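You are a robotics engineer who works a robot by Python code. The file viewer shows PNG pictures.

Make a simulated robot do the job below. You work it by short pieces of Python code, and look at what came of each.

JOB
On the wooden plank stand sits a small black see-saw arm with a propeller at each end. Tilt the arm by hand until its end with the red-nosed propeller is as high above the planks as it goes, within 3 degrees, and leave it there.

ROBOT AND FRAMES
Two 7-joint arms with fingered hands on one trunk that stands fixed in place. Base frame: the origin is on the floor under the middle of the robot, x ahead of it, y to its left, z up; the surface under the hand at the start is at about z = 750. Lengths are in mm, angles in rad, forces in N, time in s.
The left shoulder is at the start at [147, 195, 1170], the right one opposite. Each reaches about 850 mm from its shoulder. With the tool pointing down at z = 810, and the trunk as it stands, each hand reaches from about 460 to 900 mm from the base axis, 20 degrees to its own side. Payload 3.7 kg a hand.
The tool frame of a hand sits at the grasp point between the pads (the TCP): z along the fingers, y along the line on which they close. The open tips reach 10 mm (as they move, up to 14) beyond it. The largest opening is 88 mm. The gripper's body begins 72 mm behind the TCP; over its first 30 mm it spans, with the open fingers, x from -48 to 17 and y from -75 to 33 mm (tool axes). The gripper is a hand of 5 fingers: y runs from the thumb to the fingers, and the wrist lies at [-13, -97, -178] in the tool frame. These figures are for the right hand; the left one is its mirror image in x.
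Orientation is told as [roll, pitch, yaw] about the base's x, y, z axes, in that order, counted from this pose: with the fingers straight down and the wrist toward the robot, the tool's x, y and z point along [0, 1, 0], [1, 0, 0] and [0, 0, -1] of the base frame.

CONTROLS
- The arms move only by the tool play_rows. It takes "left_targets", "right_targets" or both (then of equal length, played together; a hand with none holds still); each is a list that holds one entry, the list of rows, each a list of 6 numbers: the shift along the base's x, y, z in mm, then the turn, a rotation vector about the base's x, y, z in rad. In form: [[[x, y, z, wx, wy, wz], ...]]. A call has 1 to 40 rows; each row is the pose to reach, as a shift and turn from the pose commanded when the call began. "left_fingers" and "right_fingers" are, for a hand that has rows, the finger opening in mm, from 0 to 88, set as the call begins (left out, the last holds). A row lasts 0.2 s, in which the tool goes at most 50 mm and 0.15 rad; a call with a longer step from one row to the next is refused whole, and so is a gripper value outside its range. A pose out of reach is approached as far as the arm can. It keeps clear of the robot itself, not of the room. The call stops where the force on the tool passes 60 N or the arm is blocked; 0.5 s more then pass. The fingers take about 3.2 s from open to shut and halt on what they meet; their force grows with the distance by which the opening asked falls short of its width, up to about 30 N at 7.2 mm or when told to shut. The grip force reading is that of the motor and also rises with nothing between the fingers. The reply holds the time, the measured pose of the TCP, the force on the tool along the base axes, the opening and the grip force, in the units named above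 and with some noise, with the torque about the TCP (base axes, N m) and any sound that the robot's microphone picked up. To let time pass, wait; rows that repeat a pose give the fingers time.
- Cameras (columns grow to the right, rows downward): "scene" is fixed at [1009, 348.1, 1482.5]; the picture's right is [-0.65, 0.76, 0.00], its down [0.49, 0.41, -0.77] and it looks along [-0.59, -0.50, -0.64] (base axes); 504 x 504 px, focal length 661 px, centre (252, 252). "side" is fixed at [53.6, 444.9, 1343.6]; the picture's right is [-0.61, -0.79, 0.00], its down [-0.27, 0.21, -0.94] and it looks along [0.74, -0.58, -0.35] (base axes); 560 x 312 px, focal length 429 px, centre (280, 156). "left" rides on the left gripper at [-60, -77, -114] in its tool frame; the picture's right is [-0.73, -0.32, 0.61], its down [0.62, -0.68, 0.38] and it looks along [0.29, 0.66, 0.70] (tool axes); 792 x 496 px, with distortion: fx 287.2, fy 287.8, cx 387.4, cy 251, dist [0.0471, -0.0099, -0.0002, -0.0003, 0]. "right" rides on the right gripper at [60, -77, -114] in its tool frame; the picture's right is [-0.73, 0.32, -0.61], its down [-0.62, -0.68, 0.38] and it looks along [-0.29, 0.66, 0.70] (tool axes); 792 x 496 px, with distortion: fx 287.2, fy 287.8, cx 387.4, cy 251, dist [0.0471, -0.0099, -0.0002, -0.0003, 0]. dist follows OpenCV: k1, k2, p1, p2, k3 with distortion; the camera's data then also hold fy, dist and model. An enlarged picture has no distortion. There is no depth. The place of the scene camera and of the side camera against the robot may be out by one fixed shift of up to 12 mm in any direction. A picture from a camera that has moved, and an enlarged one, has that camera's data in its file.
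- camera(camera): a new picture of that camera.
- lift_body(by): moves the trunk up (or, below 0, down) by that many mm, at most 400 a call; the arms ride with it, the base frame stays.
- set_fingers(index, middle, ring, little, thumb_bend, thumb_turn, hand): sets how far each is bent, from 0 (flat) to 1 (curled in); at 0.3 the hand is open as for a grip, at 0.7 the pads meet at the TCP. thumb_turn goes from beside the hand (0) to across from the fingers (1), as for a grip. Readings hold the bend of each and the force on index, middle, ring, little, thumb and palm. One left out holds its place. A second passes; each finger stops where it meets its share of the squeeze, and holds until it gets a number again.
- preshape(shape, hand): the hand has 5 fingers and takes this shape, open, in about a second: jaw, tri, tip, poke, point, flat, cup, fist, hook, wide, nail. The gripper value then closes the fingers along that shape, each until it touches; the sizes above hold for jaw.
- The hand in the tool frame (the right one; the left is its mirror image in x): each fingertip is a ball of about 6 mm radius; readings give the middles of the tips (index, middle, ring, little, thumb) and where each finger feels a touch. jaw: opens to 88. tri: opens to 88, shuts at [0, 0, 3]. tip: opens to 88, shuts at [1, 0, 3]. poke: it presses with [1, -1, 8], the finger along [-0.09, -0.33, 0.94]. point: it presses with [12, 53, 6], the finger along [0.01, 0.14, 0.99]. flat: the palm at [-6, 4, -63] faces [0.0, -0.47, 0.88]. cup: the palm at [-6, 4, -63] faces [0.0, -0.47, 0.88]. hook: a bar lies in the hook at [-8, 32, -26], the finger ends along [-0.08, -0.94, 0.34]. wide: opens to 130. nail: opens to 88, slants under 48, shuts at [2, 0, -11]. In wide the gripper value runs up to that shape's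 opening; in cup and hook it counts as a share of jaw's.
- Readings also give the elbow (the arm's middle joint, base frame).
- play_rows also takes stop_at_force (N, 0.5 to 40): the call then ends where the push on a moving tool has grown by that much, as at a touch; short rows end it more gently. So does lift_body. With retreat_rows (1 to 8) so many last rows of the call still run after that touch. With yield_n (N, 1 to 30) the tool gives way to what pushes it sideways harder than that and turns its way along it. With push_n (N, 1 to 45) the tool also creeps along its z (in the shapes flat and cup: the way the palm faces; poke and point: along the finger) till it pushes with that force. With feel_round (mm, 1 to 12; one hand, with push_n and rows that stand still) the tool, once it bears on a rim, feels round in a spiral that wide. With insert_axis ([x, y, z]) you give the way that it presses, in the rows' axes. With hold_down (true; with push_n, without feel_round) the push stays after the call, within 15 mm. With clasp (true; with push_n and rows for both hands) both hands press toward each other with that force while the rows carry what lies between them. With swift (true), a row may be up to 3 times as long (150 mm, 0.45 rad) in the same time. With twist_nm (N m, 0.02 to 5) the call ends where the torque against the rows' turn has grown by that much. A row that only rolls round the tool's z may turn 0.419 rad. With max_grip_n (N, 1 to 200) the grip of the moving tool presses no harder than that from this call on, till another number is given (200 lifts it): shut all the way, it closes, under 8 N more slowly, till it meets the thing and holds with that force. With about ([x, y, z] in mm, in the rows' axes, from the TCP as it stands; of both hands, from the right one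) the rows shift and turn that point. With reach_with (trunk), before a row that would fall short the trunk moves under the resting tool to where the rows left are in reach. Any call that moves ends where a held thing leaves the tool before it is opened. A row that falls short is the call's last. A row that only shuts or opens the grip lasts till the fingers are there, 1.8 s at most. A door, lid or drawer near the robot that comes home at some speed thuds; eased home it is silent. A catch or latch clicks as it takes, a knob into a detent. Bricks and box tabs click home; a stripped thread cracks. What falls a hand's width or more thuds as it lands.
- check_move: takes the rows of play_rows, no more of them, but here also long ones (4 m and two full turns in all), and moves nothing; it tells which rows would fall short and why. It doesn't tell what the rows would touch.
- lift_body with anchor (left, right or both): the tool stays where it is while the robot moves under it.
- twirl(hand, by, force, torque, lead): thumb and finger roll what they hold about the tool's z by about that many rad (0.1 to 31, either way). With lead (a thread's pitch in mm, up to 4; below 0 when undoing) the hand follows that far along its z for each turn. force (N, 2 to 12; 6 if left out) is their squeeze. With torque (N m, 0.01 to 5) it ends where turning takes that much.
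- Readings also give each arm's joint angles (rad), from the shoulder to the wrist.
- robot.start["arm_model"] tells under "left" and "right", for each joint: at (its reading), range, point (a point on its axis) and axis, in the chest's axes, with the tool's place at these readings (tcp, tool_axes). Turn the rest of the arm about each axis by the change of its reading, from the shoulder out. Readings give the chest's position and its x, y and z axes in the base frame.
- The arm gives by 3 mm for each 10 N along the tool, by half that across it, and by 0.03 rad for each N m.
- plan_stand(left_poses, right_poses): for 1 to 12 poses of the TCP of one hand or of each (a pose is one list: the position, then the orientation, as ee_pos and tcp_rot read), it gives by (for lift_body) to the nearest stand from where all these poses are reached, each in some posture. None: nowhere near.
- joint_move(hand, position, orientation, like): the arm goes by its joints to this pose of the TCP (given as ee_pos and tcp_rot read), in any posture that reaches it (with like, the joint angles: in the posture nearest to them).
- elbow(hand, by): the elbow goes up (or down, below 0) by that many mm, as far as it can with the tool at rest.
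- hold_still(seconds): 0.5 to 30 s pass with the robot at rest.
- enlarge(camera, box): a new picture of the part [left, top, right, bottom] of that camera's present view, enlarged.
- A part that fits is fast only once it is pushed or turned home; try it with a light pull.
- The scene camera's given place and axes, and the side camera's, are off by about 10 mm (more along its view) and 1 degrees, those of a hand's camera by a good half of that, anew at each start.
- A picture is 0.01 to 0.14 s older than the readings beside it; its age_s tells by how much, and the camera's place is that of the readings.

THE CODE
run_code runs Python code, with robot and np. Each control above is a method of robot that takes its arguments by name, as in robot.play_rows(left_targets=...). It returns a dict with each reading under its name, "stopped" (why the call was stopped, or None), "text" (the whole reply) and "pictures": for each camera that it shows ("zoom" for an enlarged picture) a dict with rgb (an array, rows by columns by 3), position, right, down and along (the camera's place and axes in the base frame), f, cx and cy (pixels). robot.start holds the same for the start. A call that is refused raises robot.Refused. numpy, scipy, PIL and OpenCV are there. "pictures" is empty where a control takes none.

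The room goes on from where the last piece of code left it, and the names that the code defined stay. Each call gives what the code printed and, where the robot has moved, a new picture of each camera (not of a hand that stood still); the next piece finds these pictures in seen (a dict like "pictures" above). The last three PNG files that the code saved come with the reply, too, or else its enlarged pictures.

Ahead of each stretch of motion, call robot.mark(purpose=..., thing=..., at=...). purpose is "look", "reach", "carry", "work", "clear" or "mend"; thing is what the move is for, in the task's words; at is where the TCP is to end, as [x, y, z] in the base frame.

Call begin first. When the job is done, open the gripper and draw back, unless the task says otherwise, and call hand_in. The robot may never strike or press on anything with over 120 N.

Request:
begin()

```text
The code runs in /workdir/runs/start0.
time: 0.0
left_ee_pos: [470.4, 265.0, 1182.6]
left_tcp_rot: [0.001, 0.0, 0.0]
left_wrist_force: [0.5, -0.2, 0.7]
left_wrist_torque: [-0.02, 0.01, -0.03]
left_finger_gap: 87.9
left_grasp_force: 0.0
left_shape: jaw
left_bend: [0.3, 0.3, 0.3, 0.3, 0.3, 0.97]
left_finger forces: [0.1, 0.0, 0.0, 0.0, 0.0, 0.0]
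left_fingertips: [[-5.1, 49.2, 2.1], [9.5, 50.8, 2.2], [23.0, 50.2, 0.7], [36.1, 48.0, -15.5], [-0.1, -49.8, 0.9]]
left_joint angles: [1.588, 1.121, -0.393, 2.337, 1.475, -2.011, 0.965]
left_elbow: [302.7, 489.1, 1147.9]
right_ee_pos: [556.3, -192.3, 1185.8]
right_tcp_rot: [0.001, 0.0, 0.0]
right_wrist_force: [0.0, 0.2, 0.7]
right_wrist_torque: [0.0, 0.0, -0.01]
right_finger_gap: 87.7
right_grasp_force: 0.2
right_shape: jaw
right_bend: [0.3, 0.3, 0.3, 0.3, 0.3, 0.97]
right_finger forces: [0.0, 0.0, 0.0, 0.0, 0.0, 0.0]
right_fingertips: [[4.8, 48.7, 2.4], [-9.7, 49.7, 2.6], [-23.1, 49.8, -0.3], [-36.0, 47.9, -16.8], [0.3, -50.5, 1.5]]
right_joint angles: [1.855, 0.876, -0.826, 2.108, -1.862, 1.925, -2.124]
right_elbow: [377.7, -435.2, 1180.7]
trunk travel left (down, up): [-191.0, 225.0]
chest position: [127.2, 0.5, 1175.8]
chest axes: [[0.9451, -0.0002, -0.3268], [0.0002, 1.0, 0.0], [0.3268, -0.0001, 0.9451]]
at 0 s; pictures: scene, right, left, side
```

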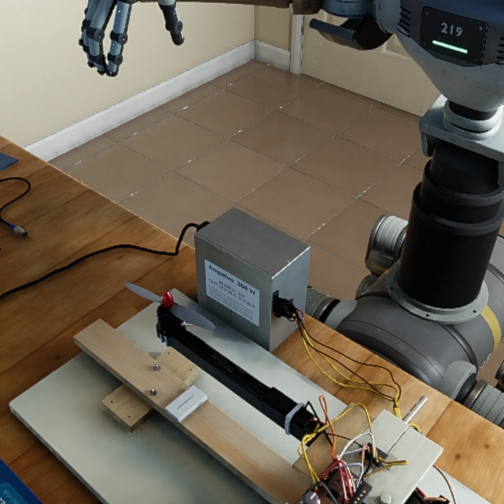

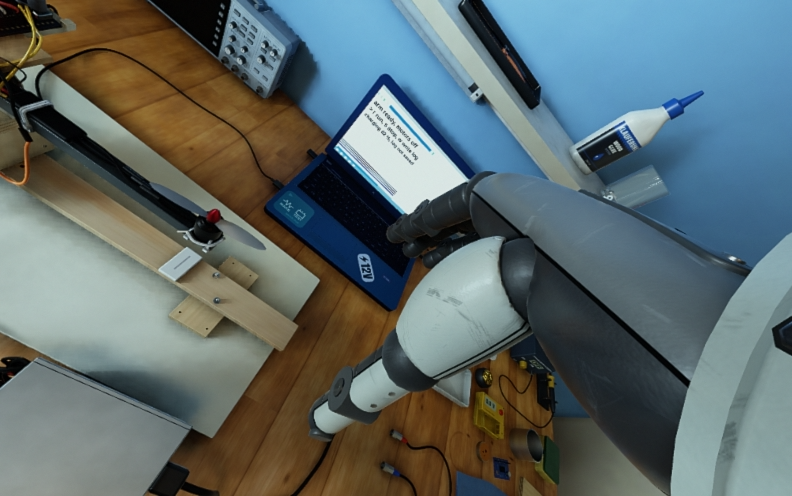

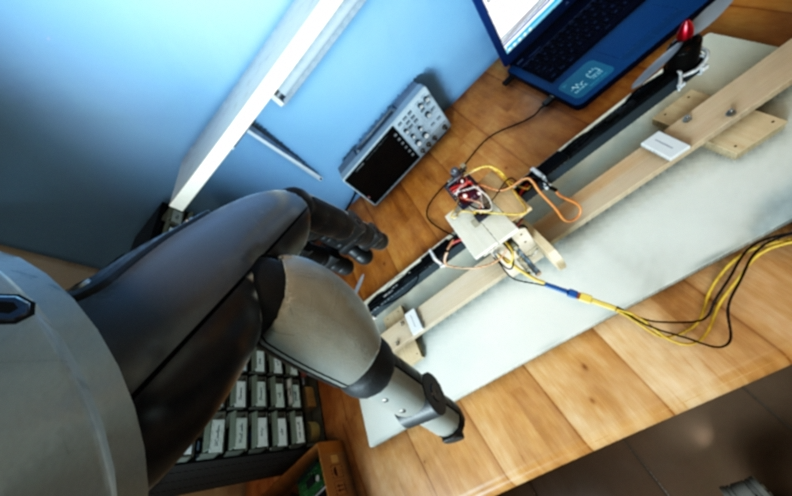

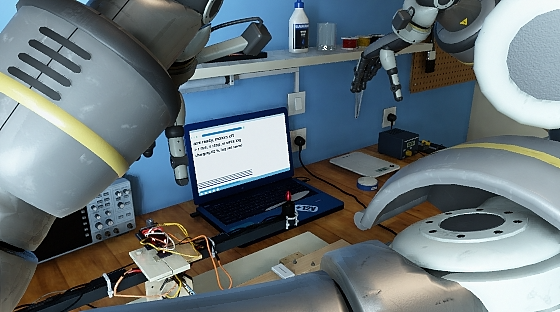

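```python
from PIL import Image
import json
print(robot.start.keys())
for k,v in robot.start['pictures'].items():
    print(k,{a:(b if a!='rgb' else b.shape) for a,b in v.items()})
def save(p,name):
    Image.fromarray(p['rgb']).save(name)
Z={}
def zoom(cam,box,name):
    r=robot.enlarge(camera=cam,box=box)
    p=r['pictures']['zoom']; Z[name]=p; save(p,name+'.png'); 
    print(name,{a:(b if a!='rgb' else b.shape) for a,b in p.items()})
    return p
zoom('scene',[100,260,260,420],'s1')
zoom('scene',[260,344,460,504],'s2')
zoom('left',[400,130,620,320],'l1')
```

```text
dict_keys(['stopped', 'text', 'time', 'left_ee_pos', 'left_tcp_rot', 'left_wrist_force', 'left_wrist_torque', 'left_finger_gap', 'left_grasp_force', 'left_shape', 'left_bend', 'left_finger forces', 'left_fingertips', 'left_joint angles', 'left_elbow', 'right_ee_pos', 'right_tcp_rot', 'right_wrist_force', 'right_wrist_torque', 'right_finger_gap', 'right_grasp_force', 'right_shape', 'right_bend', 'right_finger forces', 'right_fingertips', 'right_joint angles', 'right_elbow', 'trunk travel left (down, up)', 'chest position', 'chest axes', 'pictures', 'arm_model'])
scene {'position': array([1009. ,  348.1, 1482.5]), 'right': array([-0.6476,  0.762 ,  0.    ]), 'down': array([ 0.4854,  0.4125, -0.7708]), 'along': array([-0.5874, -0.4992, -0.637 ]), 'f': 660.7, 'cx': 252.0, 'cy': 252.0, 'age_s': 0.051, 'rgb': (504, 504, 3)}
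right {'position': array([ 480. , -131.3, 1300.9]), 'right': array([ 0.3227, -0.727 ,  0.6062]), 'down': array([-0.6816, -0.6228, -0.3841]), 'along': array([ 0.6567, -0.2893, -0.6964]), 'f': 287.2, 'cx': 387.4, 'cy': 251.0, 'fy': 287.8, 'dist': array([ 0.0471, -0.0099, -0.0002, -0.0003,  0.    ]), 'model': 'radial', 'age_s': 0.017, 'rgb': (496, 792, 3)}
left {'position': array([ 391.5,  203.8, 1296.2]), 'right': array([-0.3235, -0.7258, -0.607 ]), 'down': array([-0.6816,  0.6238, -0.3826]), 'along': array([ 0.6564,  0.2899, -0.6965]), 'f': 287.2, 'cx': 387.4, 'cy': 251.0, 'fy': 287.8, 'dist': array([ 0.0471, -0.0099, -0.0002, -0.0003,  0.    ]), 'model': 'radial', 'age_s': 0.038, 'rgb': (496, 792, 3)}
side {'position': array([  53.6,  444.9, 1343.6]), 'right': array([-0.615 , -0.7885,  0.    ]), 'down': array([-0.2727,  0.2127, -0.9383]), 'along': array([ 0.7399, -0.577 , -0.3458]), 'f': 428.6, 'cx': 280.0, 'cy': 156.0, 'age_s': 0.088, 'rgb': (312, 560, 3)}
s1 {'position': array([1009. ,  348.1, 1482.5]), 'right': array([-0.6476,  0.762 ,  0.    ]), 'down': array([ 0.4854,  0.4125, -0.7708]), 'along': array([-0.5874, -0.4992, -0.637 ]), 'f': 2081.1, 'cx': 478.8, 'cy': -25.2, 'age_s': 0.051, 'rgb': (504, 504, 3)}
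s2 {'position': array([1009. ,  348.1, 1482.5]), 'right': array([-0.6476,  0.762 ,  0.    ]), 'down': array([ 0.4854,  0.4125, -0.7708]), 'along': array([-0.5874, -0.4992, -0.637 ]), 'f': 1664.9, 'cx': -20.2, 'cy': -131.0, 'age_s': 0.051, 'rgb': (504, 504, 3)}
l1 {'position': array([ 391.5,  203.8, 1296.2]), 'right': array([-0.3235, -0.7258, -0.607 ]), 'down': array([-0.6816,  0.6238, -0.3826]), 'along': array([ 0.6564,  0.2899, -0.6965]), 'f': 759.3, 'cx': 79.3, 'cy': 316.5, 'age_s': 0.038, 'rgb': (498, 792, 3)}
at 0 s; pictures: s1.png, s2.png, l1.png
```

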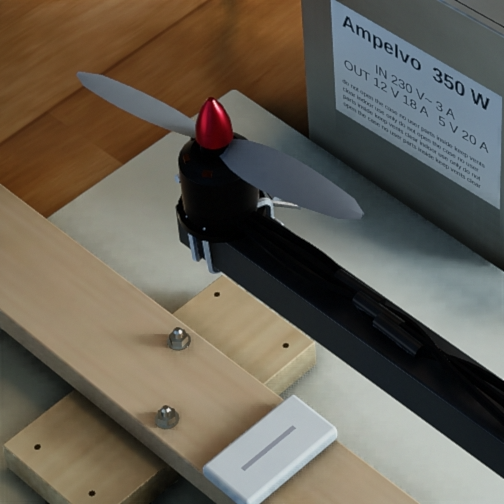

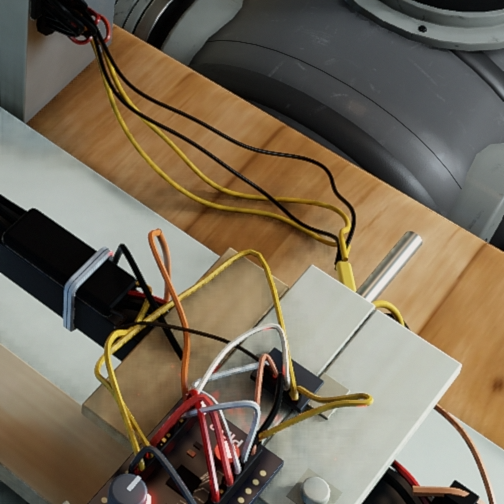

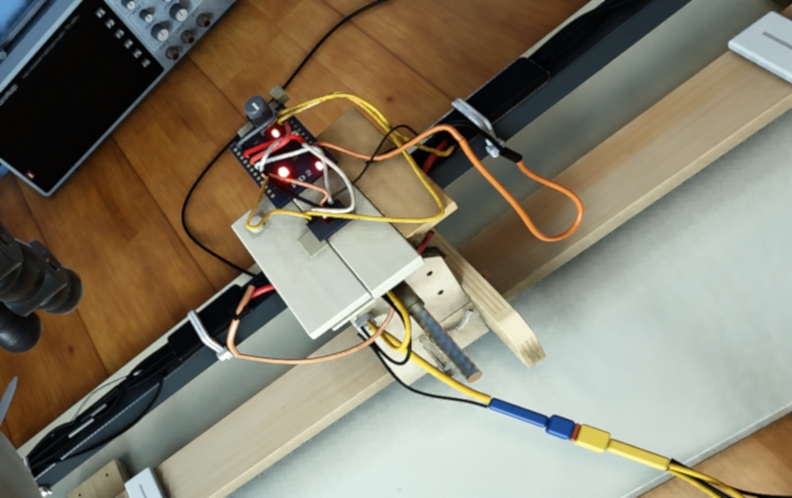

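```python
zoom('right',[0,40,300,340],'r1')
zoom('left',[330,210,490,380],'l2')
zoom('side',[20,170,320,312],'d1')
```

```text
r1 {'position': array([ 480. , -131.3, 1300.9]), 'right': array([ 0.3227, -0.727 ,  0.6062]), 'down': array([-0.6816, -0.6228, -0.3841]), 'along': array([ 0.6567, -0.2893, -0.6964]), 'f': 487.6, 'cx': 659.9, 'cy': 348.6, 'age_s': 0.017, 'rgb': (498, 792, 3)}
l2 {'position': array([ 391.5,  203.8, 1296.2]), 'right': array([-0.3235, -0.7258, -0.607 ]), 'down': array([-0.6816,  0.6238, -0.3826]), 'along': array([ 0.6564,  0.2899, -0.6965]), 'f': 849.5, 'cx': 329.7, 'cy': 120.7, 'age_s': 0.038, 'rgb': (498, 792, 3)}
d1 {'position': array([  53.6,  444.9, 1343.6]), 'right': array([-0.615 , -0.7885,  0.    ]), 'down': array([-0.2727,  0.2127, -0.9383]), 'along': array([ 0.7399, -0.577 , -0.3458]), 'f': 800.1, 'cx': 485.3, 'cy': 20.8, 'age_s': 0.088, 'rgb': (312, 560, 3)}
at 0 s; pictures: r1.png, l2.png, d1.png
```

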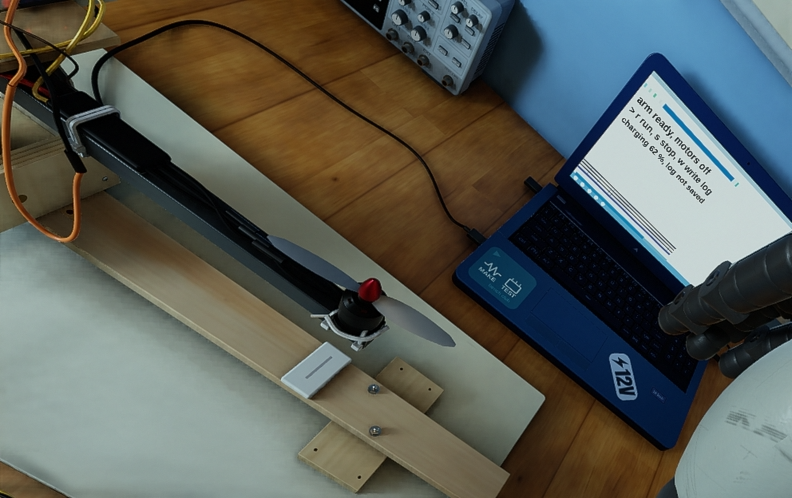

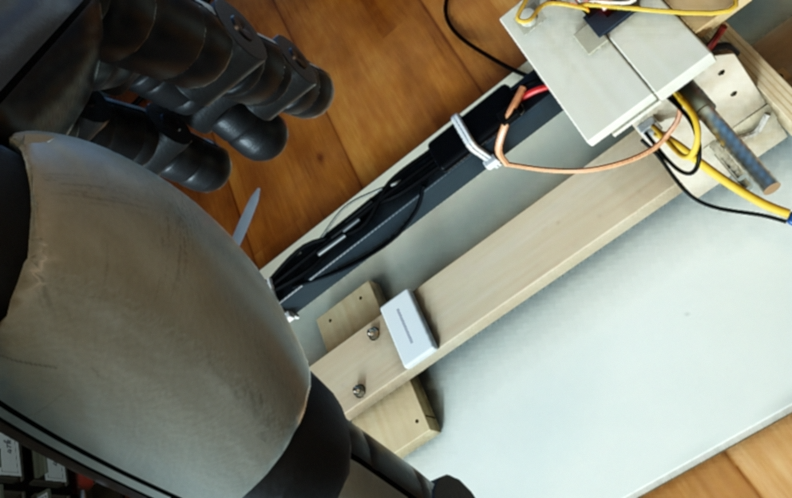

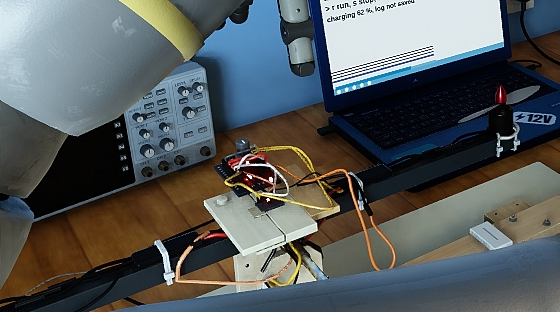

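```python
zoom('right',[320,70,480,230],'r2')
zoom('left',[600,0,792,170],'l3')
zoom('right',[130,160,290,320],'r3')
```

```text
r2 {'position': array([ 480. , -131.3, 1300.9]), 'right': array([ 0.3227, -0.727 ,  0.6062]), 'down': array([-0.6816, -0.6228, -0.3841]), 'along': array([ 0.6567, -0.2893, -0.6964]), 'f': 912.7, 'cx': 356.1, 'cy': 564.4, 'age_s': 0.017, 'rgb': (498, 792, 3)}
l3 {'position': array([ 391.5,  203.8, 1296.2]), 'right': array([-0.3235, -0.7258, -0.607 ]), 'down': array([-0.6816,  0.6238, -0.3826]), 'along': array([ 0.6564,  0.2899, -0.6965]), 'f': 874.7, 'cx': -392.1, 'cy': 731.5, 'age_s': 0.038, 'rgb': (498, 792, 3)}
r3 {'position': array([ 480. , -131.3, 1300.9]), 'right': array([ 0.3227, -0.727 ,  0.6062]), 'down': array([-0.6816, -0.6228, -0.3841]), 'along': array([ 0.6567, -0.2893, -0.6964]), 'f': 904.2, 'cx': 940.7, 'cy': 282.9, 'age_s': 0.017, 'rgb': (498, 792, 3)}
at 0 s; pictures: r2.png, l3.png, r3.png
```

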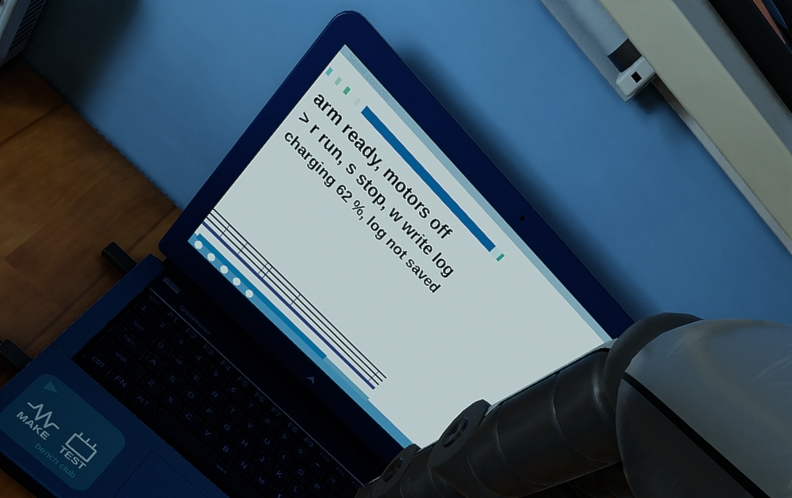

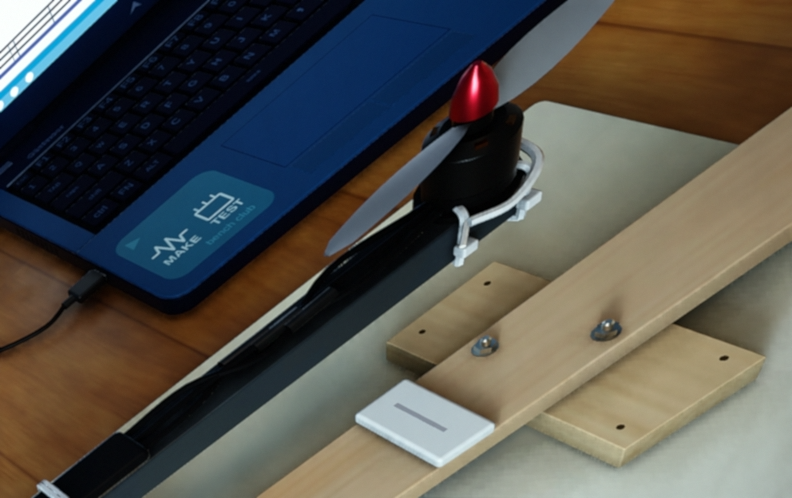

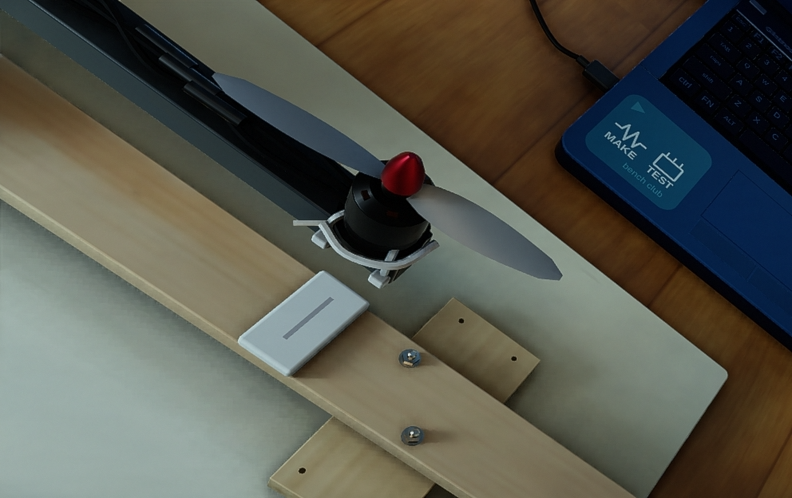

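```python
import cv2
np.set_printoptions(precision=1,suppress=True)
def ray(p,uv):
    u,v=uv
    if 'dist' in p and p['dist'] is not None:
        K=np.array([[p['f'],0,p['cx']],[0,p.get('fy',p['f']),p['cy']],[0,0,1]])
        x,y=cv2.undistortPoints(np.array([[[u,v]]],float),K,np.array(p['dist']))[0,0]
    else:
        x=(u-p['cx'])/p['f'];y=(v-p['cy'])/p['f']
    d=np.array(p['along'])+x*np.array(p['right'])+y*np.array(p['down'])
    return np.array(p['position'],float),d/np.linalg.norm(d)
def tri(obs):
    A=np.zeros((3,3));b=np.zeros(3);R=[]
    for n,uv in obs:
        o,d=ray(Z[n] if isinstance(n,str) else n,uv);M=np.eye(3)-np.outer(d,d);A+=M;b+=M@o;R.append((o,M))
    X=np.linalg.solve(A,b)
    return X,np.array([np.linalg.norm(M@(X-o)) for o,M in R])
def proj(p,X):
    if isinstance(p,str):p=Z[p]
    d=np.array(X,float)-p['position'];x=d@p['right']/(d@p['along']);y=d@p['down']/(d@p['along'])
    if 'dist' in p:
        k1,k2,p1,p2,k3=p['dist'];r=x*x+y*y;s=1+k1*r+k2*r*r+k3*r**3
        x,y=x*s+2*p1*x*y+p2*(r+2*x*x),y*s+p1*(r+2*y*y)+2*p2*x*y
    return np.array([p['cx']+p['f']*x,p['cy']+p.get('fy',p['f'])*y])
def onz(n,uv,z):
    o,d=ray(Z[n] if isinstance(n,str) else n,uv);return o+d*(z-o[2])/d[2]
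pts={
'nose':[('s1',(213,98)),('l3',(480,62)),('r3',(408,155)),('d1',(501,86))],
'boltfar':[('s1',(166,413)),('l3',(484,342)),('r3',(410,355))],
'boltnear':[('s1',(178,334)),('l3',(607,326)),('r3',(413,433)),],
'bladein':[('s1',(362,214)),('l3',(328,251)),('r3',(213,76))],
'bladeout':[('s1',(78,75)),('r3',(561,275))],
'bumpR':[('s1',(269,448)),('l3',(420,417)),('r3',(308,317)),('d1',(491,234))],
'platA':[('s2',(461,367)),('l1',(312,334)),('d1',(243,251)),('l2',(590,142))],
'platB':[('s2',(312,265)),('l1',(423,260)),('d1',(317,224)),('l2',(713,56))],
'platbolt':[('s2',(316,488)),('l1',(255,220)),('d1',(221,200))],
'rodend':[('s2',(414,237)),('l1',(474,376)),('l2',(771,187))],
}
for k,o in pts.items(): print(k,*tri(o))
```

```text
nose [659.7 -63.9 983.9] [ 5.6 13.3  4.7 13.3]
boltfar [671.9 -99.6 802.4] [6.7 8.3 8.8]
boltnear [ 640.3 -125.6  803.2] [6.7 7.9 8.5]
bladein [649.2  -5.5 966.9] [6.5 7.9 7.5]
bladeout [ 670.2 -127.2  965.4] [4.7 4.7]
bumpR [660.5 -51.  800. ] [ 6.3 13.7  6.4 13.1]
platA [614.2 246.2 931.8] [ 5.1  9.  14.7  8.6]
platB [609.8 179.4 933.4] [ 3.6  8.7 15.7  8.5]
platbolt [696.  235.5 937.8] [ 3.6 12.3 13. ]
rodend [551.1 193.1 912.1] [7.1 3.5 3.6]
at 0 s; pictures: none, as the robot has not moved
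```

```python
zoom('left',[350,220,470,330],'l4')
zoom('side',[20,240,160,312],'d2')
zoom('side',[110,205,250,312],'d3')
```

```text
l4 {'position': array([ 391.5,  203.8, 1296.2]), 'right': array([-0.3, -0.7, -0.6]), 'down': array([-0.7,  0.6, -0.4]), 'along': array([ 0.7,  0.3, -0.7]), 'f': 1307.6, 'cx': 293.6, 'cy': 140.5, 'age_s': 0.038, 'rgb': (498, 792, 3)}
d2 {'position': array([  53.6,  444.9, 1343.6]), 'right': array([-0.6, -0.8,  0. ]), 'down': array([-0.3,  0.2, -0.9]), 'along': array([ 0.7, -0.6, -0.3]), 'f': 1714.4, 'cx': 1040.0, 'cy': -312.0, 'age_s': 0.088, 'rgb': (312, 560, 3)}
d3 {'position': array([  53.6,  444.9, 1343.6]), 'right': array([-0.6, -0.8,  0. ]), 'down': array([-0.3,  0.2, -0.9]), 'along': array([ 0.7, -0.6, -0.3]), 'f': 1249.8, 'cx': 571.6, 'cy': -142.9, 'age_s': 0.088, 'rgb': (312, 560, 3)}
at 0 s; pictures: l4.png, d2.png, d3.png
```

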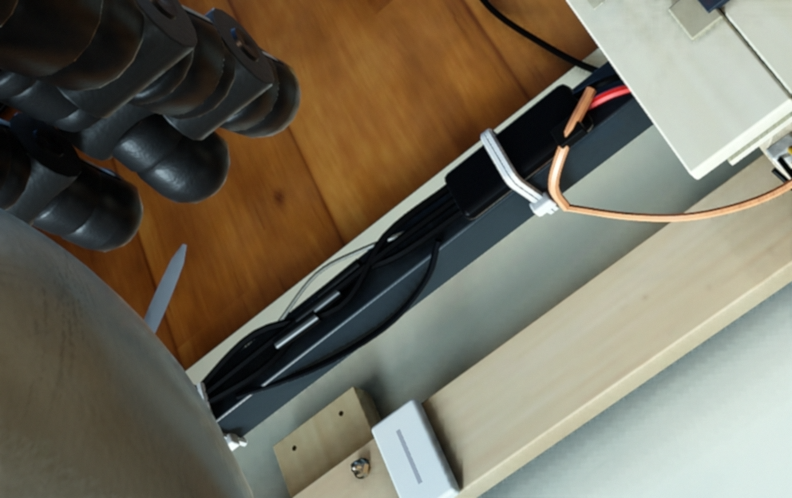

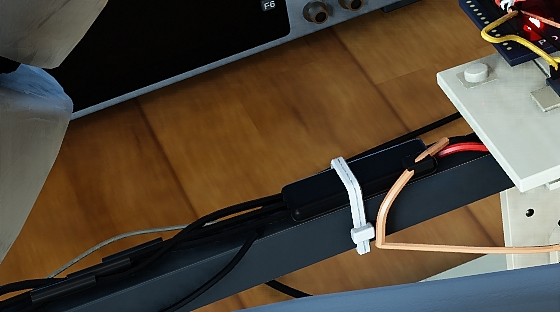

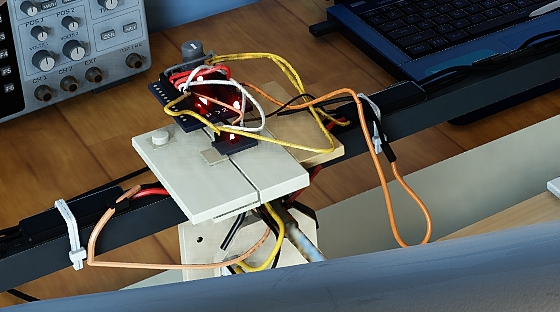

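```python
zoom('side',[240,180,350,290],'d4')
zoom('scene',[270,390,390,504],'s3')
zoom('scene',[370,384,490,504],'s4')
```

```text
d4 {'position': array([  53.6,  444.9, 1343.6]), 'right': array([-0.6, -0.8,  0. ]), 'down': array([-0.3,  0.2, -0.9]), 'along': array([ 0.7, -0.6, -0.3]), 'f': 1215.7, 'cx': 237.5, 'cy': -68.1, 'age_s': 0.088, 'rgb': (312, 560, 3)}
s3 {'position': array([1009. ,  348.1, 1482.5]), 'right': array([-0.6,  0.8,  0. ]), 'down': array([ 0.5,  0.4, -0.8]), 'along': array([-0.6, -0.5, -0.6]), 'f': 2774.8, 'cx': -75.6, 'cy': -554.4, 'age_s': 0.051, 'rgb': (504, 504, 3)}
s4 {'position': array([1009. ,  348.1, 1482.5]), 'right': array([-0.6,  0.8,  0. ]), 'down': array([ 0.5,  0.4, -0.8]), 'along': array([-0.6, -0.5, -0.6]), 'f': 2774.8, 'cx': -495.6, 'cy': -554.4, 'age_s': 0.051, 'rgb': (504, 504, 3)}
at 0 s; pictures: d4.png, s3.png, s4.png
```

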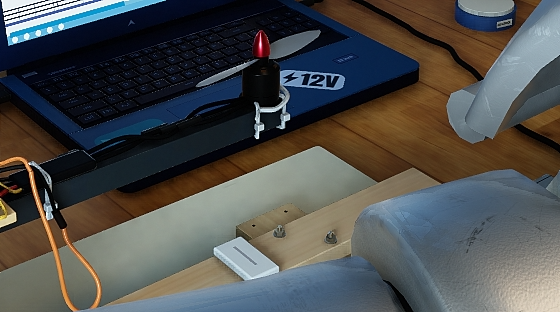

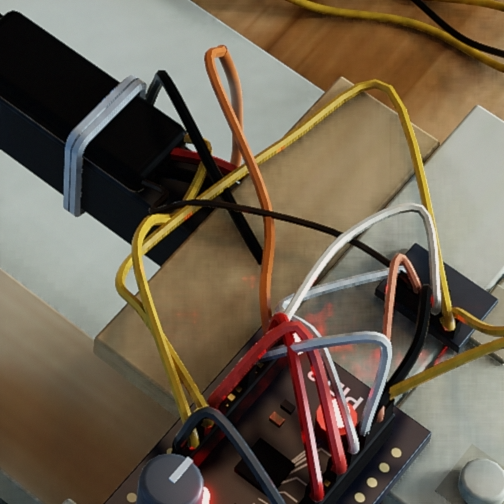

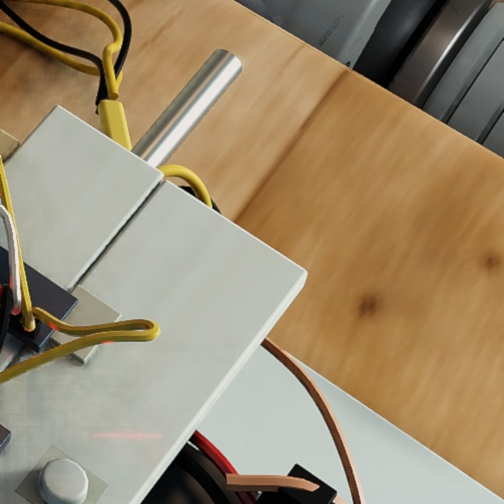

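```python
from scipy.optimize import least_squares
from scipy.spatial.transform import Rotation as Rot
pts={
'nose':[('s1',(213,98)),('l3',(480,62)),('r3',(408,155)),('d4',(261,31))],
'boltfar':[('s1',(166,411)),('l3',(484,341)),('r3',(410,354)),('d4',(280,227))],
'boltnear':[('s1',(178,332)),('l3',(608,324)),('r3',(413,433)),('d4',(332,233))],
'bladein':[('s1',(362,214)),('l3',(328,251)),('r3',(213,76)),('d4',(196,85))],
'bladeout':[('s1',(78,75)),('r3',(561,275)),('d4',(320,32))],
'bumpR':[('s1',(269,448)),('l3',(420,417)),('r3',(308,317)),('d4',(245,256))],
'h1':[('s1',(217,294)),('l3',(724,357)),('r1',(347,473))],
'h2':[('s1',(286,345)),('l3',(620,427)),('r3',(302,470))],
'h3':[('s1',(37,447)),('l3',(487,283)),('r3',(514,358)),('d4',(286,211))],
'h4':[('s1',(92,493)),('l3',(422,331)),('r3',(461,321)),('d4',(253,226))],
'platA':[('s4',(307,272)),('l1',(312,332)),('d3',(194,216))],
'platB':[('s4',(58,105)),('l1',(423,260)),('d3',(309,175))],
'platC':[('l1',(232,224)),('d2',(437,73))],
'platbolt':[('s4',(63,479)),('l1',(255,220)),('d2',(476,68))],
'rodend':[('s4',(228,60)),('l2',(771,187))],
'tieLhead':[('l4',(543,206)),('d2',(363,233))],
'tieLfar':[('l4',(487,133)),('d2',(337,160))],
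'escLnear':[('l4',(467,213)),('d2',(295,210))],
'escLfar':[('l4',(446,177)),('d2',(283,188))],
'woodcorner':[('s3',(342,77)),('l1',(457,205)),('d3',(344,147))],
}
cams={'s':0,'l':1,'r':2,'d':3}
sig_p=[10,5,5,10];sig_r=np.radians([1,.55,.55,1])
def adj(p,c):
    q=dict(p);R=Rot.from_rotvec(c[3:]).as_matrix()
    q['position']=p['position']+c[:3]
    for k in('right','down','along'):q[k]=R@p[k]
    return q
names=list(pts)
X0=np.array([tri(pts[k])[0] for k in names])
def res(x):
    C=x[:24].reshape(4,6);X=x[24:].reshape(-1,3);r=[]
    for i in range(4): r+=list(C[i,:3]/sig_p[i]*1.4)+list(C[i,3:]/sig_r[i]*1.4)
    for k,P in zip(names,X):
        for n,uv in pts[k]:
            r+=list((proj(adj(Z[n],C[cams[n[0]]]),P)-uv)/1.5)
    return np.array(r)
s=least_squares(res,np.r_[np.zeros(24),X0.ravel()],loss='soft_l1',x_scale='jac')
C=s.x[:24].reshape(4,6);P=dict(zip(names,s.x[24:].reshape(-1,3)))
print(C[:,:3],np.degrees(C[:,3:]))
for k in names: print(k,P[k],[ (n,(proj(adj(Z[n],C[cams[n[0]]]),P[k])-uv).round(1).tolist()) for n,uv in pts[k]])
cov=np.linalg.inv(s.jac.T@s.jac);print(np.sqrt(np.diag(cov))[24:].reshape(-1,3)[-3])
```

```text
[[-4.1 -5.2 -3.4]
 [ 1.3 14.8  1.6]
 [ 1.  -1.5 -0.8]
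 [-7.6 -4.8  0.1]] [[ 0.6  0.4 -0.1]
 [-0.1 -0.   0.2]
 [-0.  -0.1 -0.2]
 [-0.5 -0.4 -0.1]]
nose [658.2 -62.4 986.5] [('s1', [0.0, -0.1]), ('l3', [-0.4, 0.1]), ('r3', [0.0, 0.3]), ('d4', [0.5, -0.4])]
boltfar [671.6 -93.3 803.9] [('s1', [0.5, 0.0]), ('l3', [0.4, -0.3]), ('r3', [0.5, -0.3]), ('d4', [-0.9, 0.7])]
boltnear [ 640.  -119.7  804.3] [('s1', [0.4, 0.0]), ('l3', [0.5, -0.0]), ('r3', [0.6, -0.5]), ('d4', [-0.9, 0.6])]
bladein [650.7   0.2 965.9] [('s1', [0.3, -0.1]), ('l3', [0.4, 1.0]), ('r3', [0.7, -1.0]), ('d4', [1.1, -0.1])]
bladeout [ 667.1 -125.9  965.4] [('s1', [-0.9, -0.1]), ('r3', [-1.2, 0.7]), ('d4', [-0.9, -0.9])]
bumpR [658.2 -48.4 804.8] [('s1', [-0.1, 0.1]), ('l3', [-0.4, -0.0]), ('r3', [-0.3, 0.8]), ('d4', [-0.0, -0.8])]
h1 [ 603.9 -134.9  786.4] [('s1', [0.8, -0.4]), ('l3', [-0.7, 0.0]), ('r1', [11.6, 3.1])]
h2 [604.6 -92.6 785. ] [('s1', [-0.2, 0.5]), ('l3', [0.4, -0.5]), ('r3', [-0.6, -0.1])]
h3 [ 709.2 -132.6  784.3] [('s1', [-0.3, -0.1]), ('l3', [0.1, -0.2]), ('r3', [-0.4, -0.2]), ('d4', [-0.0, 0.4])]
h4 [709.7 -98.6 784. ] [('s1', [-0.3, 0.1]), ('l3', [0.1, 0.4]), ('r3', [-0.3, -0.4]), ('d4', [0.8, -0.4])]
platA [608.9 252.3 942. ] [('s4', [-1.0, -0.5]), ('l1', [-1.0, 3.1]), ('d3', [-1.1, 0.2])]
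platB [605.7 186.1 941.6] [('s4', [0.6, 0.3]), ('l1', [0.2, -1.8]), ('d3', [0.6, 0.3])]
platC [704.2 250.6 941.6] [('l1', [-0.1, -0.0]), ('d2', [0.1, 0.0])]
platbolt [690.5 238.3 946.3] [('s4', [-0.0, 0.1]), ('l1', [0.2, 0.5]), ('d2', [0.0, -0.4])]
rodend [550.5 204.8 920.7] [('s4', [-0.1, -0.0]), ('l2', [-0.1, 0.1])]
tieLhead [649.3 302.6 917.1] [('l4', [0.5, 0.0]), ('d2', [-0.5, -0.2])]
tieLfar [675.6 301.8 935.7] [('l4', [-0.0, -0.0]), ('d2', [0.0, 0.0])]
escLnear [655.9 323.6 933.2] [('l4', [-0.8, -0.1]), ('d2', [0.8, 0.4])]
escLfar [673.6 323.4 933.3] [('l4', [0.2, 0.0]), ('d2', [-0.2, -0.1])]
woodcorner [619.5 156.8 941. ] [('s3', [0.4, 0.1]), ('l1', [-0.1, -1.4]), ('d3', [0.5, 0.6])]
[4.2 5.2 5.5]
at 0 s; pictures: none, as the robot has not moved
```

```python
from PIL import ImageDraw
R0=np.array([[0,1,0],[1,0,0],[0,0,-1]],float).T
def toolR(rpy): return Rot.from_euler('xyz',rpy).as_matrix()@R0
def tips(r,h): return np.array(r[h+'_ee_pos'])+np.array(r[h+'_fingertips'])@toolR(r[h+'_tcp_rot']).T
for h,box,n in(('left',[290,200,500,460],'lf'),('right',[275,195,485,455],'rf')):
    p=zoom(h,box,n)
    im=Image.fromarray(np.clip((p['rgb']/255.)**0.6*255,0,255).astype('uint8'));d=ImageDraw.Draw(im)
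    for t in tips(robot.start,h):
        u,v=proj(p,t);rr=6*p['f']/((t-p['position'])@p['along']);d.ellipse([u-rr,v-rr,u+rr,v+rr],outline='lime');print(h,t,u,v,rr)
    im.resize((1584,996),Image.LANCZOS).save(n+'.png')
```

```text
lf {'position': array([ 391.5,  203.8, 1296.2]), 'right': array([-0.3, -0.7, -0.6]), 'down': array([-0.7,  0.6, -0.4]), 'along': array([ 0.7,  0.3, -0.7]), 'f': 561.0, 'cx': 381.3, 'cy': 99.1, 'age_s': 0.038, 'rgb': (498, 792, 3)}
left [ 519.6  259.9 1180.5] 344.322399519706 74.14795959297763 18.603114879809482
left [ 521.2  274.5 1180.4] 312.0670227153797 99.10588549867843 18.069598984798905
left [ 520.6  288.  1181.9] 281.69770440250477 123.62775326295792 17.833589733583157
left [ 518.4  301.1 1198.1] 218.62866915964597 135.63731522106323 18.720650638422946
left [ 420.6  264.9 1181.7] 457.0570248318789 397.91789781174816 28.87691196910849
rf {'position': array([ 480. , -131.3, 1300.9]), 'right': array([ 0.3, -0.7,  0.6]), 'down': array([-0.7, -0.6, -0.4]), 'along': array([ 0.7, -0.3, -0.7]), 'f': 560.3, 'cx': 410.0, 'cy': 108.8, 'age_s': 0.017, 'rgb': (498, 792, 3)}
right [ 605.  -187.5 1183.4] 440.9976978562305 93.03232378269854 18.659135080384807
right [ 606.  -202.  1183.2] 472.64027511256097 118.97004303418038 18.155209649673743
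right [ 606.1 -215.4 1186.1] 506.50911019159656 140.33758220710536 17.967654016388153
right [ 604.2 -228.3 1202.6] 570.4336325313185 151.38849552437412 18.874821751678912
right [ 505.8 -192.  1184.3] 321.7234484241292 423.58508089771107 29.055434768016536
at 0 s; pictures: lf.png, rf.png
```

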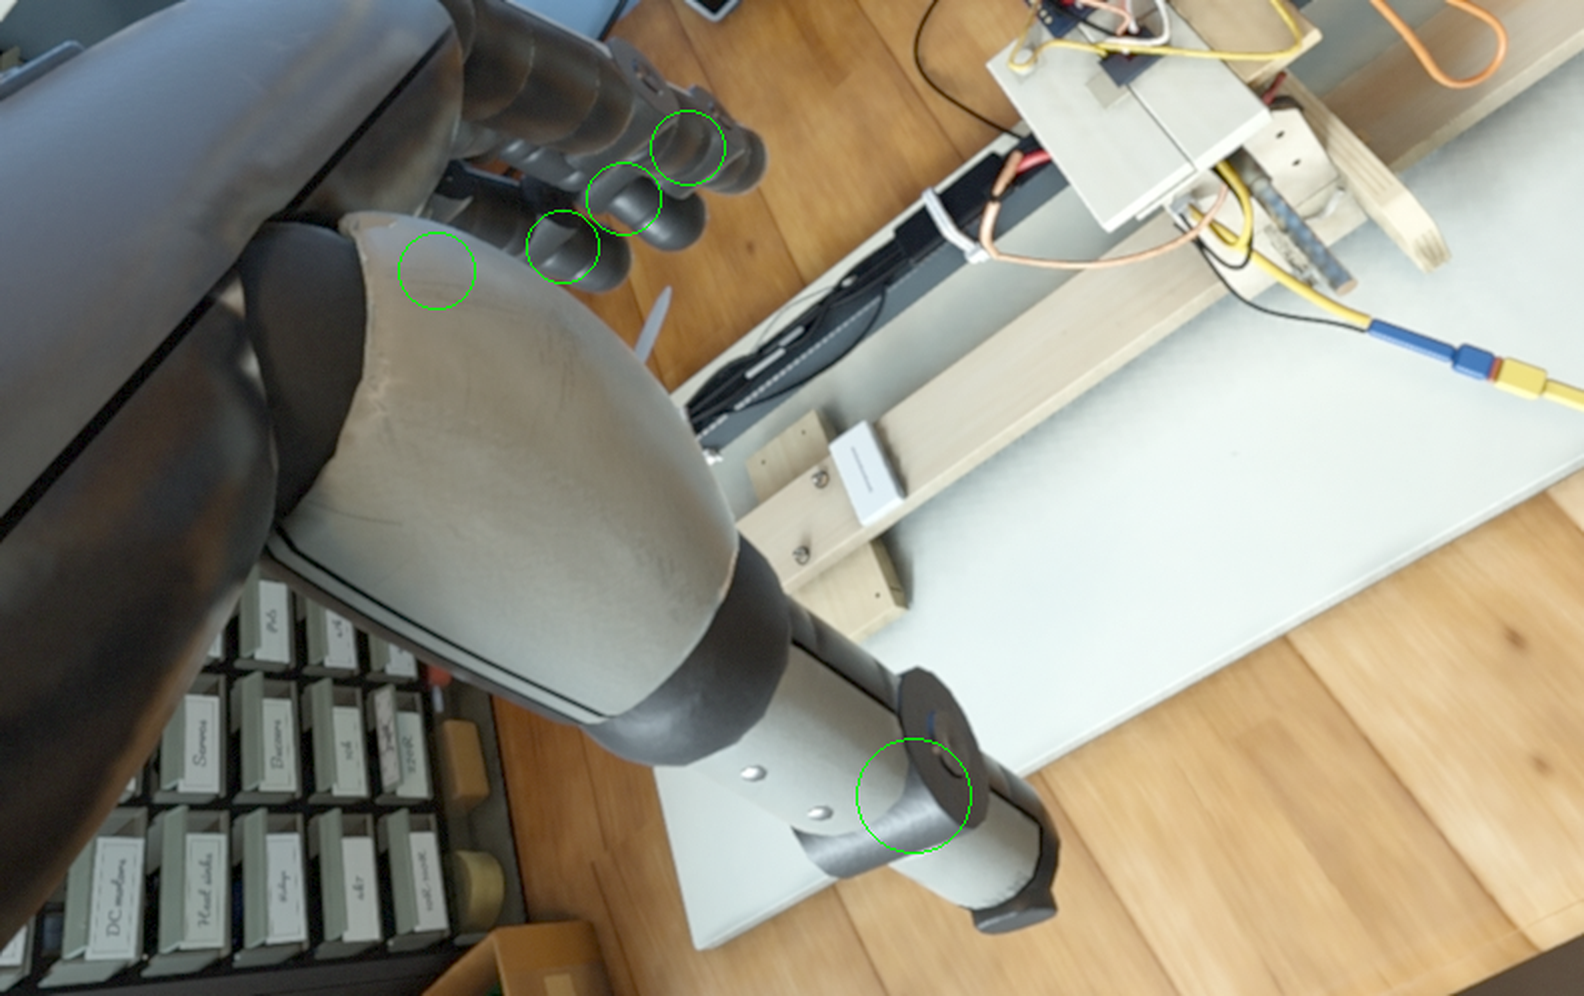

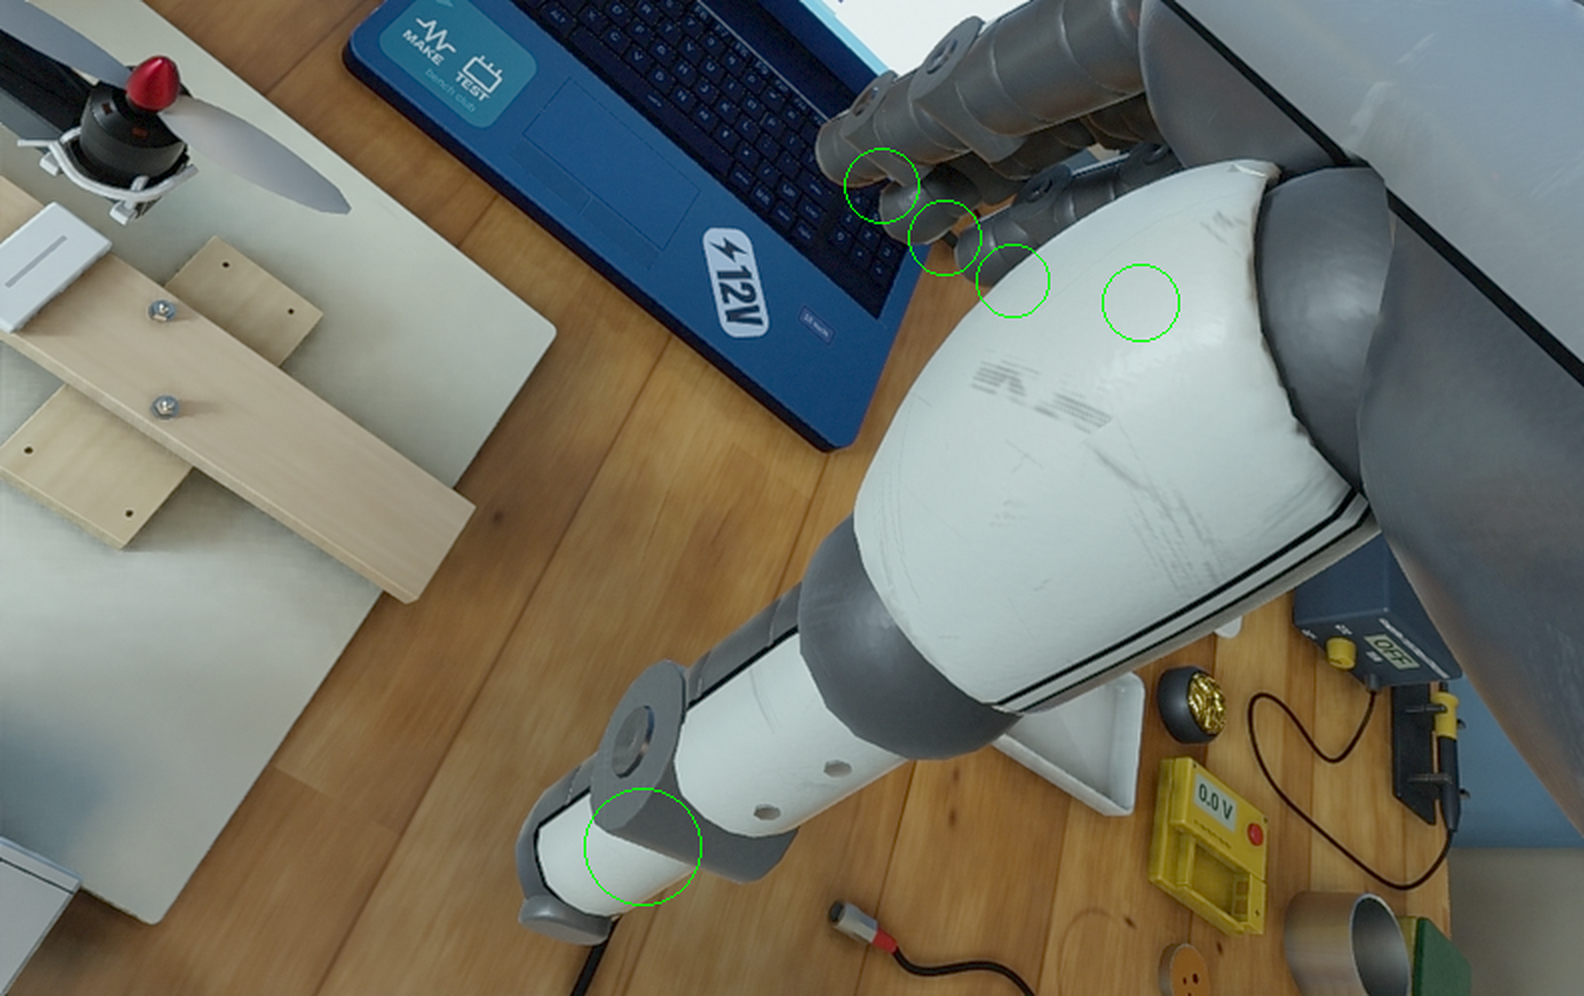

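```python
for cam,box,n in(('scene',[70,0,200,90],'sf'),('side',[335,40,425,110],'df'),('side',[140,130,220,195],'dg')):
    p=zoom(cam,box,n)
    im=Image.fromarray(np.clip((p['rgb']/255.)**0.7*255,0,255).astype('uint8'));im=im.resize((im.width*2,im.height*2),Image.LANCZOS);d=ImageDraw.Draw(im)
    for h in('left','right'):
      for t in tips(robot.start,h):
        u,v=proj(p,t)*2;rr=12*p['f']/((t-p['position'])@p['along']);d.ellipse([u-rr,v-rr,u+rr,v+rr],outline='lime')
        if 0<u<im.width and 0<v<im.height:print(h,t,u,v,rr)
    im.save(n+'.png')
```

```text
sf {'position': array([1009. ,  348.1, 1482.5]), 'right': array([-0.6,  0.8,  0. ]), 'down': array([ 0.5,  0.4, -0.8]), 'along': array([-0.6, -0.5, -0.6]), 'f': 2561.4, 'cx': 705.6, 'cy': 977.0, 'age_s': 0.051, 'rgb': (504, 504, 3)}
right [ 605.  -187.5 1183.4] 331.71122019399945 579.7744472160191 44.21266166962062
right [ 606.  -202.  1183.2] 256.7936493802524 554.1628471524823 43.78517063733969
right [ 606.1 -215.4 1186.1] 190.1288877342522 507.80898770477415 43.488231392481374
right [ 604.2 -228.3 1202.6] 122.35118899925305 363.785610861343 43.66977911140753
right [ 505.8 -192.  1184.3] 829.943970084481 344.93564722003543 40.70290348956777
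df {'position': array([  53.6,  444.9, 1343.6]), 'right': array([-0.6, -0.8,  0. ]), 'down': array([-0.3,  0.2, -0.9]), 'along': array([ 0.7, -0.6, -0.3]), 'f': 1910.4, 'cx': -165.7, 'cy': 517.0, 'age_s': 0.088, 'rgb': (312, 560, 3)}
right [ 605.  -187.5 1183.4] 404.53105928647767 413.2456747150577 27.67793858369241
right [ 606.  -202.  1183.2] 445.8201560643879 405.65372153644284 27.374522277915034
right [ 606.1 -215.4 1186.1] 487.10085619154097 385.4389063578342 27.153736355619408
right [ 604.2 -228.3 1202.6] 538.1248352199531 305.63800396441445 27.1426199680156
right [ 505.8 -192.  1184.3] 799.4174654417192 482.38458910122904 30.277390176101346
dg {'position': array([  53.6,  444.9, 1343.6]), 'right': array([-0.6, -0.8,  0. ]), 'down': array([-0.3,  0.2, -0.9]), 'along': array([ 0.7, -0.6, -0.3]), 'f': 2057.3, 'cx': 760.0, 'cy': 124.8, 'age_s': 0.088, 'rgb': (312, 560, 3)}
left [ 519.6  259.9 1180.5] 380.0931870282759 141.16775324244986 48.603480732989084
left [ 521.2  274.5 1180.4] 260.9936322968838 162.1974797890362 49.30340951631059
left [ 520.6  288.  1181.9] 152.6551837966647 174.14587773159138 50.18089346436474
left [ 518.4  301.1 1198.1] 33.00474939403421 69.80406121473894 51.73553082483225
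left [ 420.6  264.9 1181.7] 720.9428476090083 378.78486569441344 57.228317517409344
at 0 s; pictures: sf.png, df.png, dg.png
```

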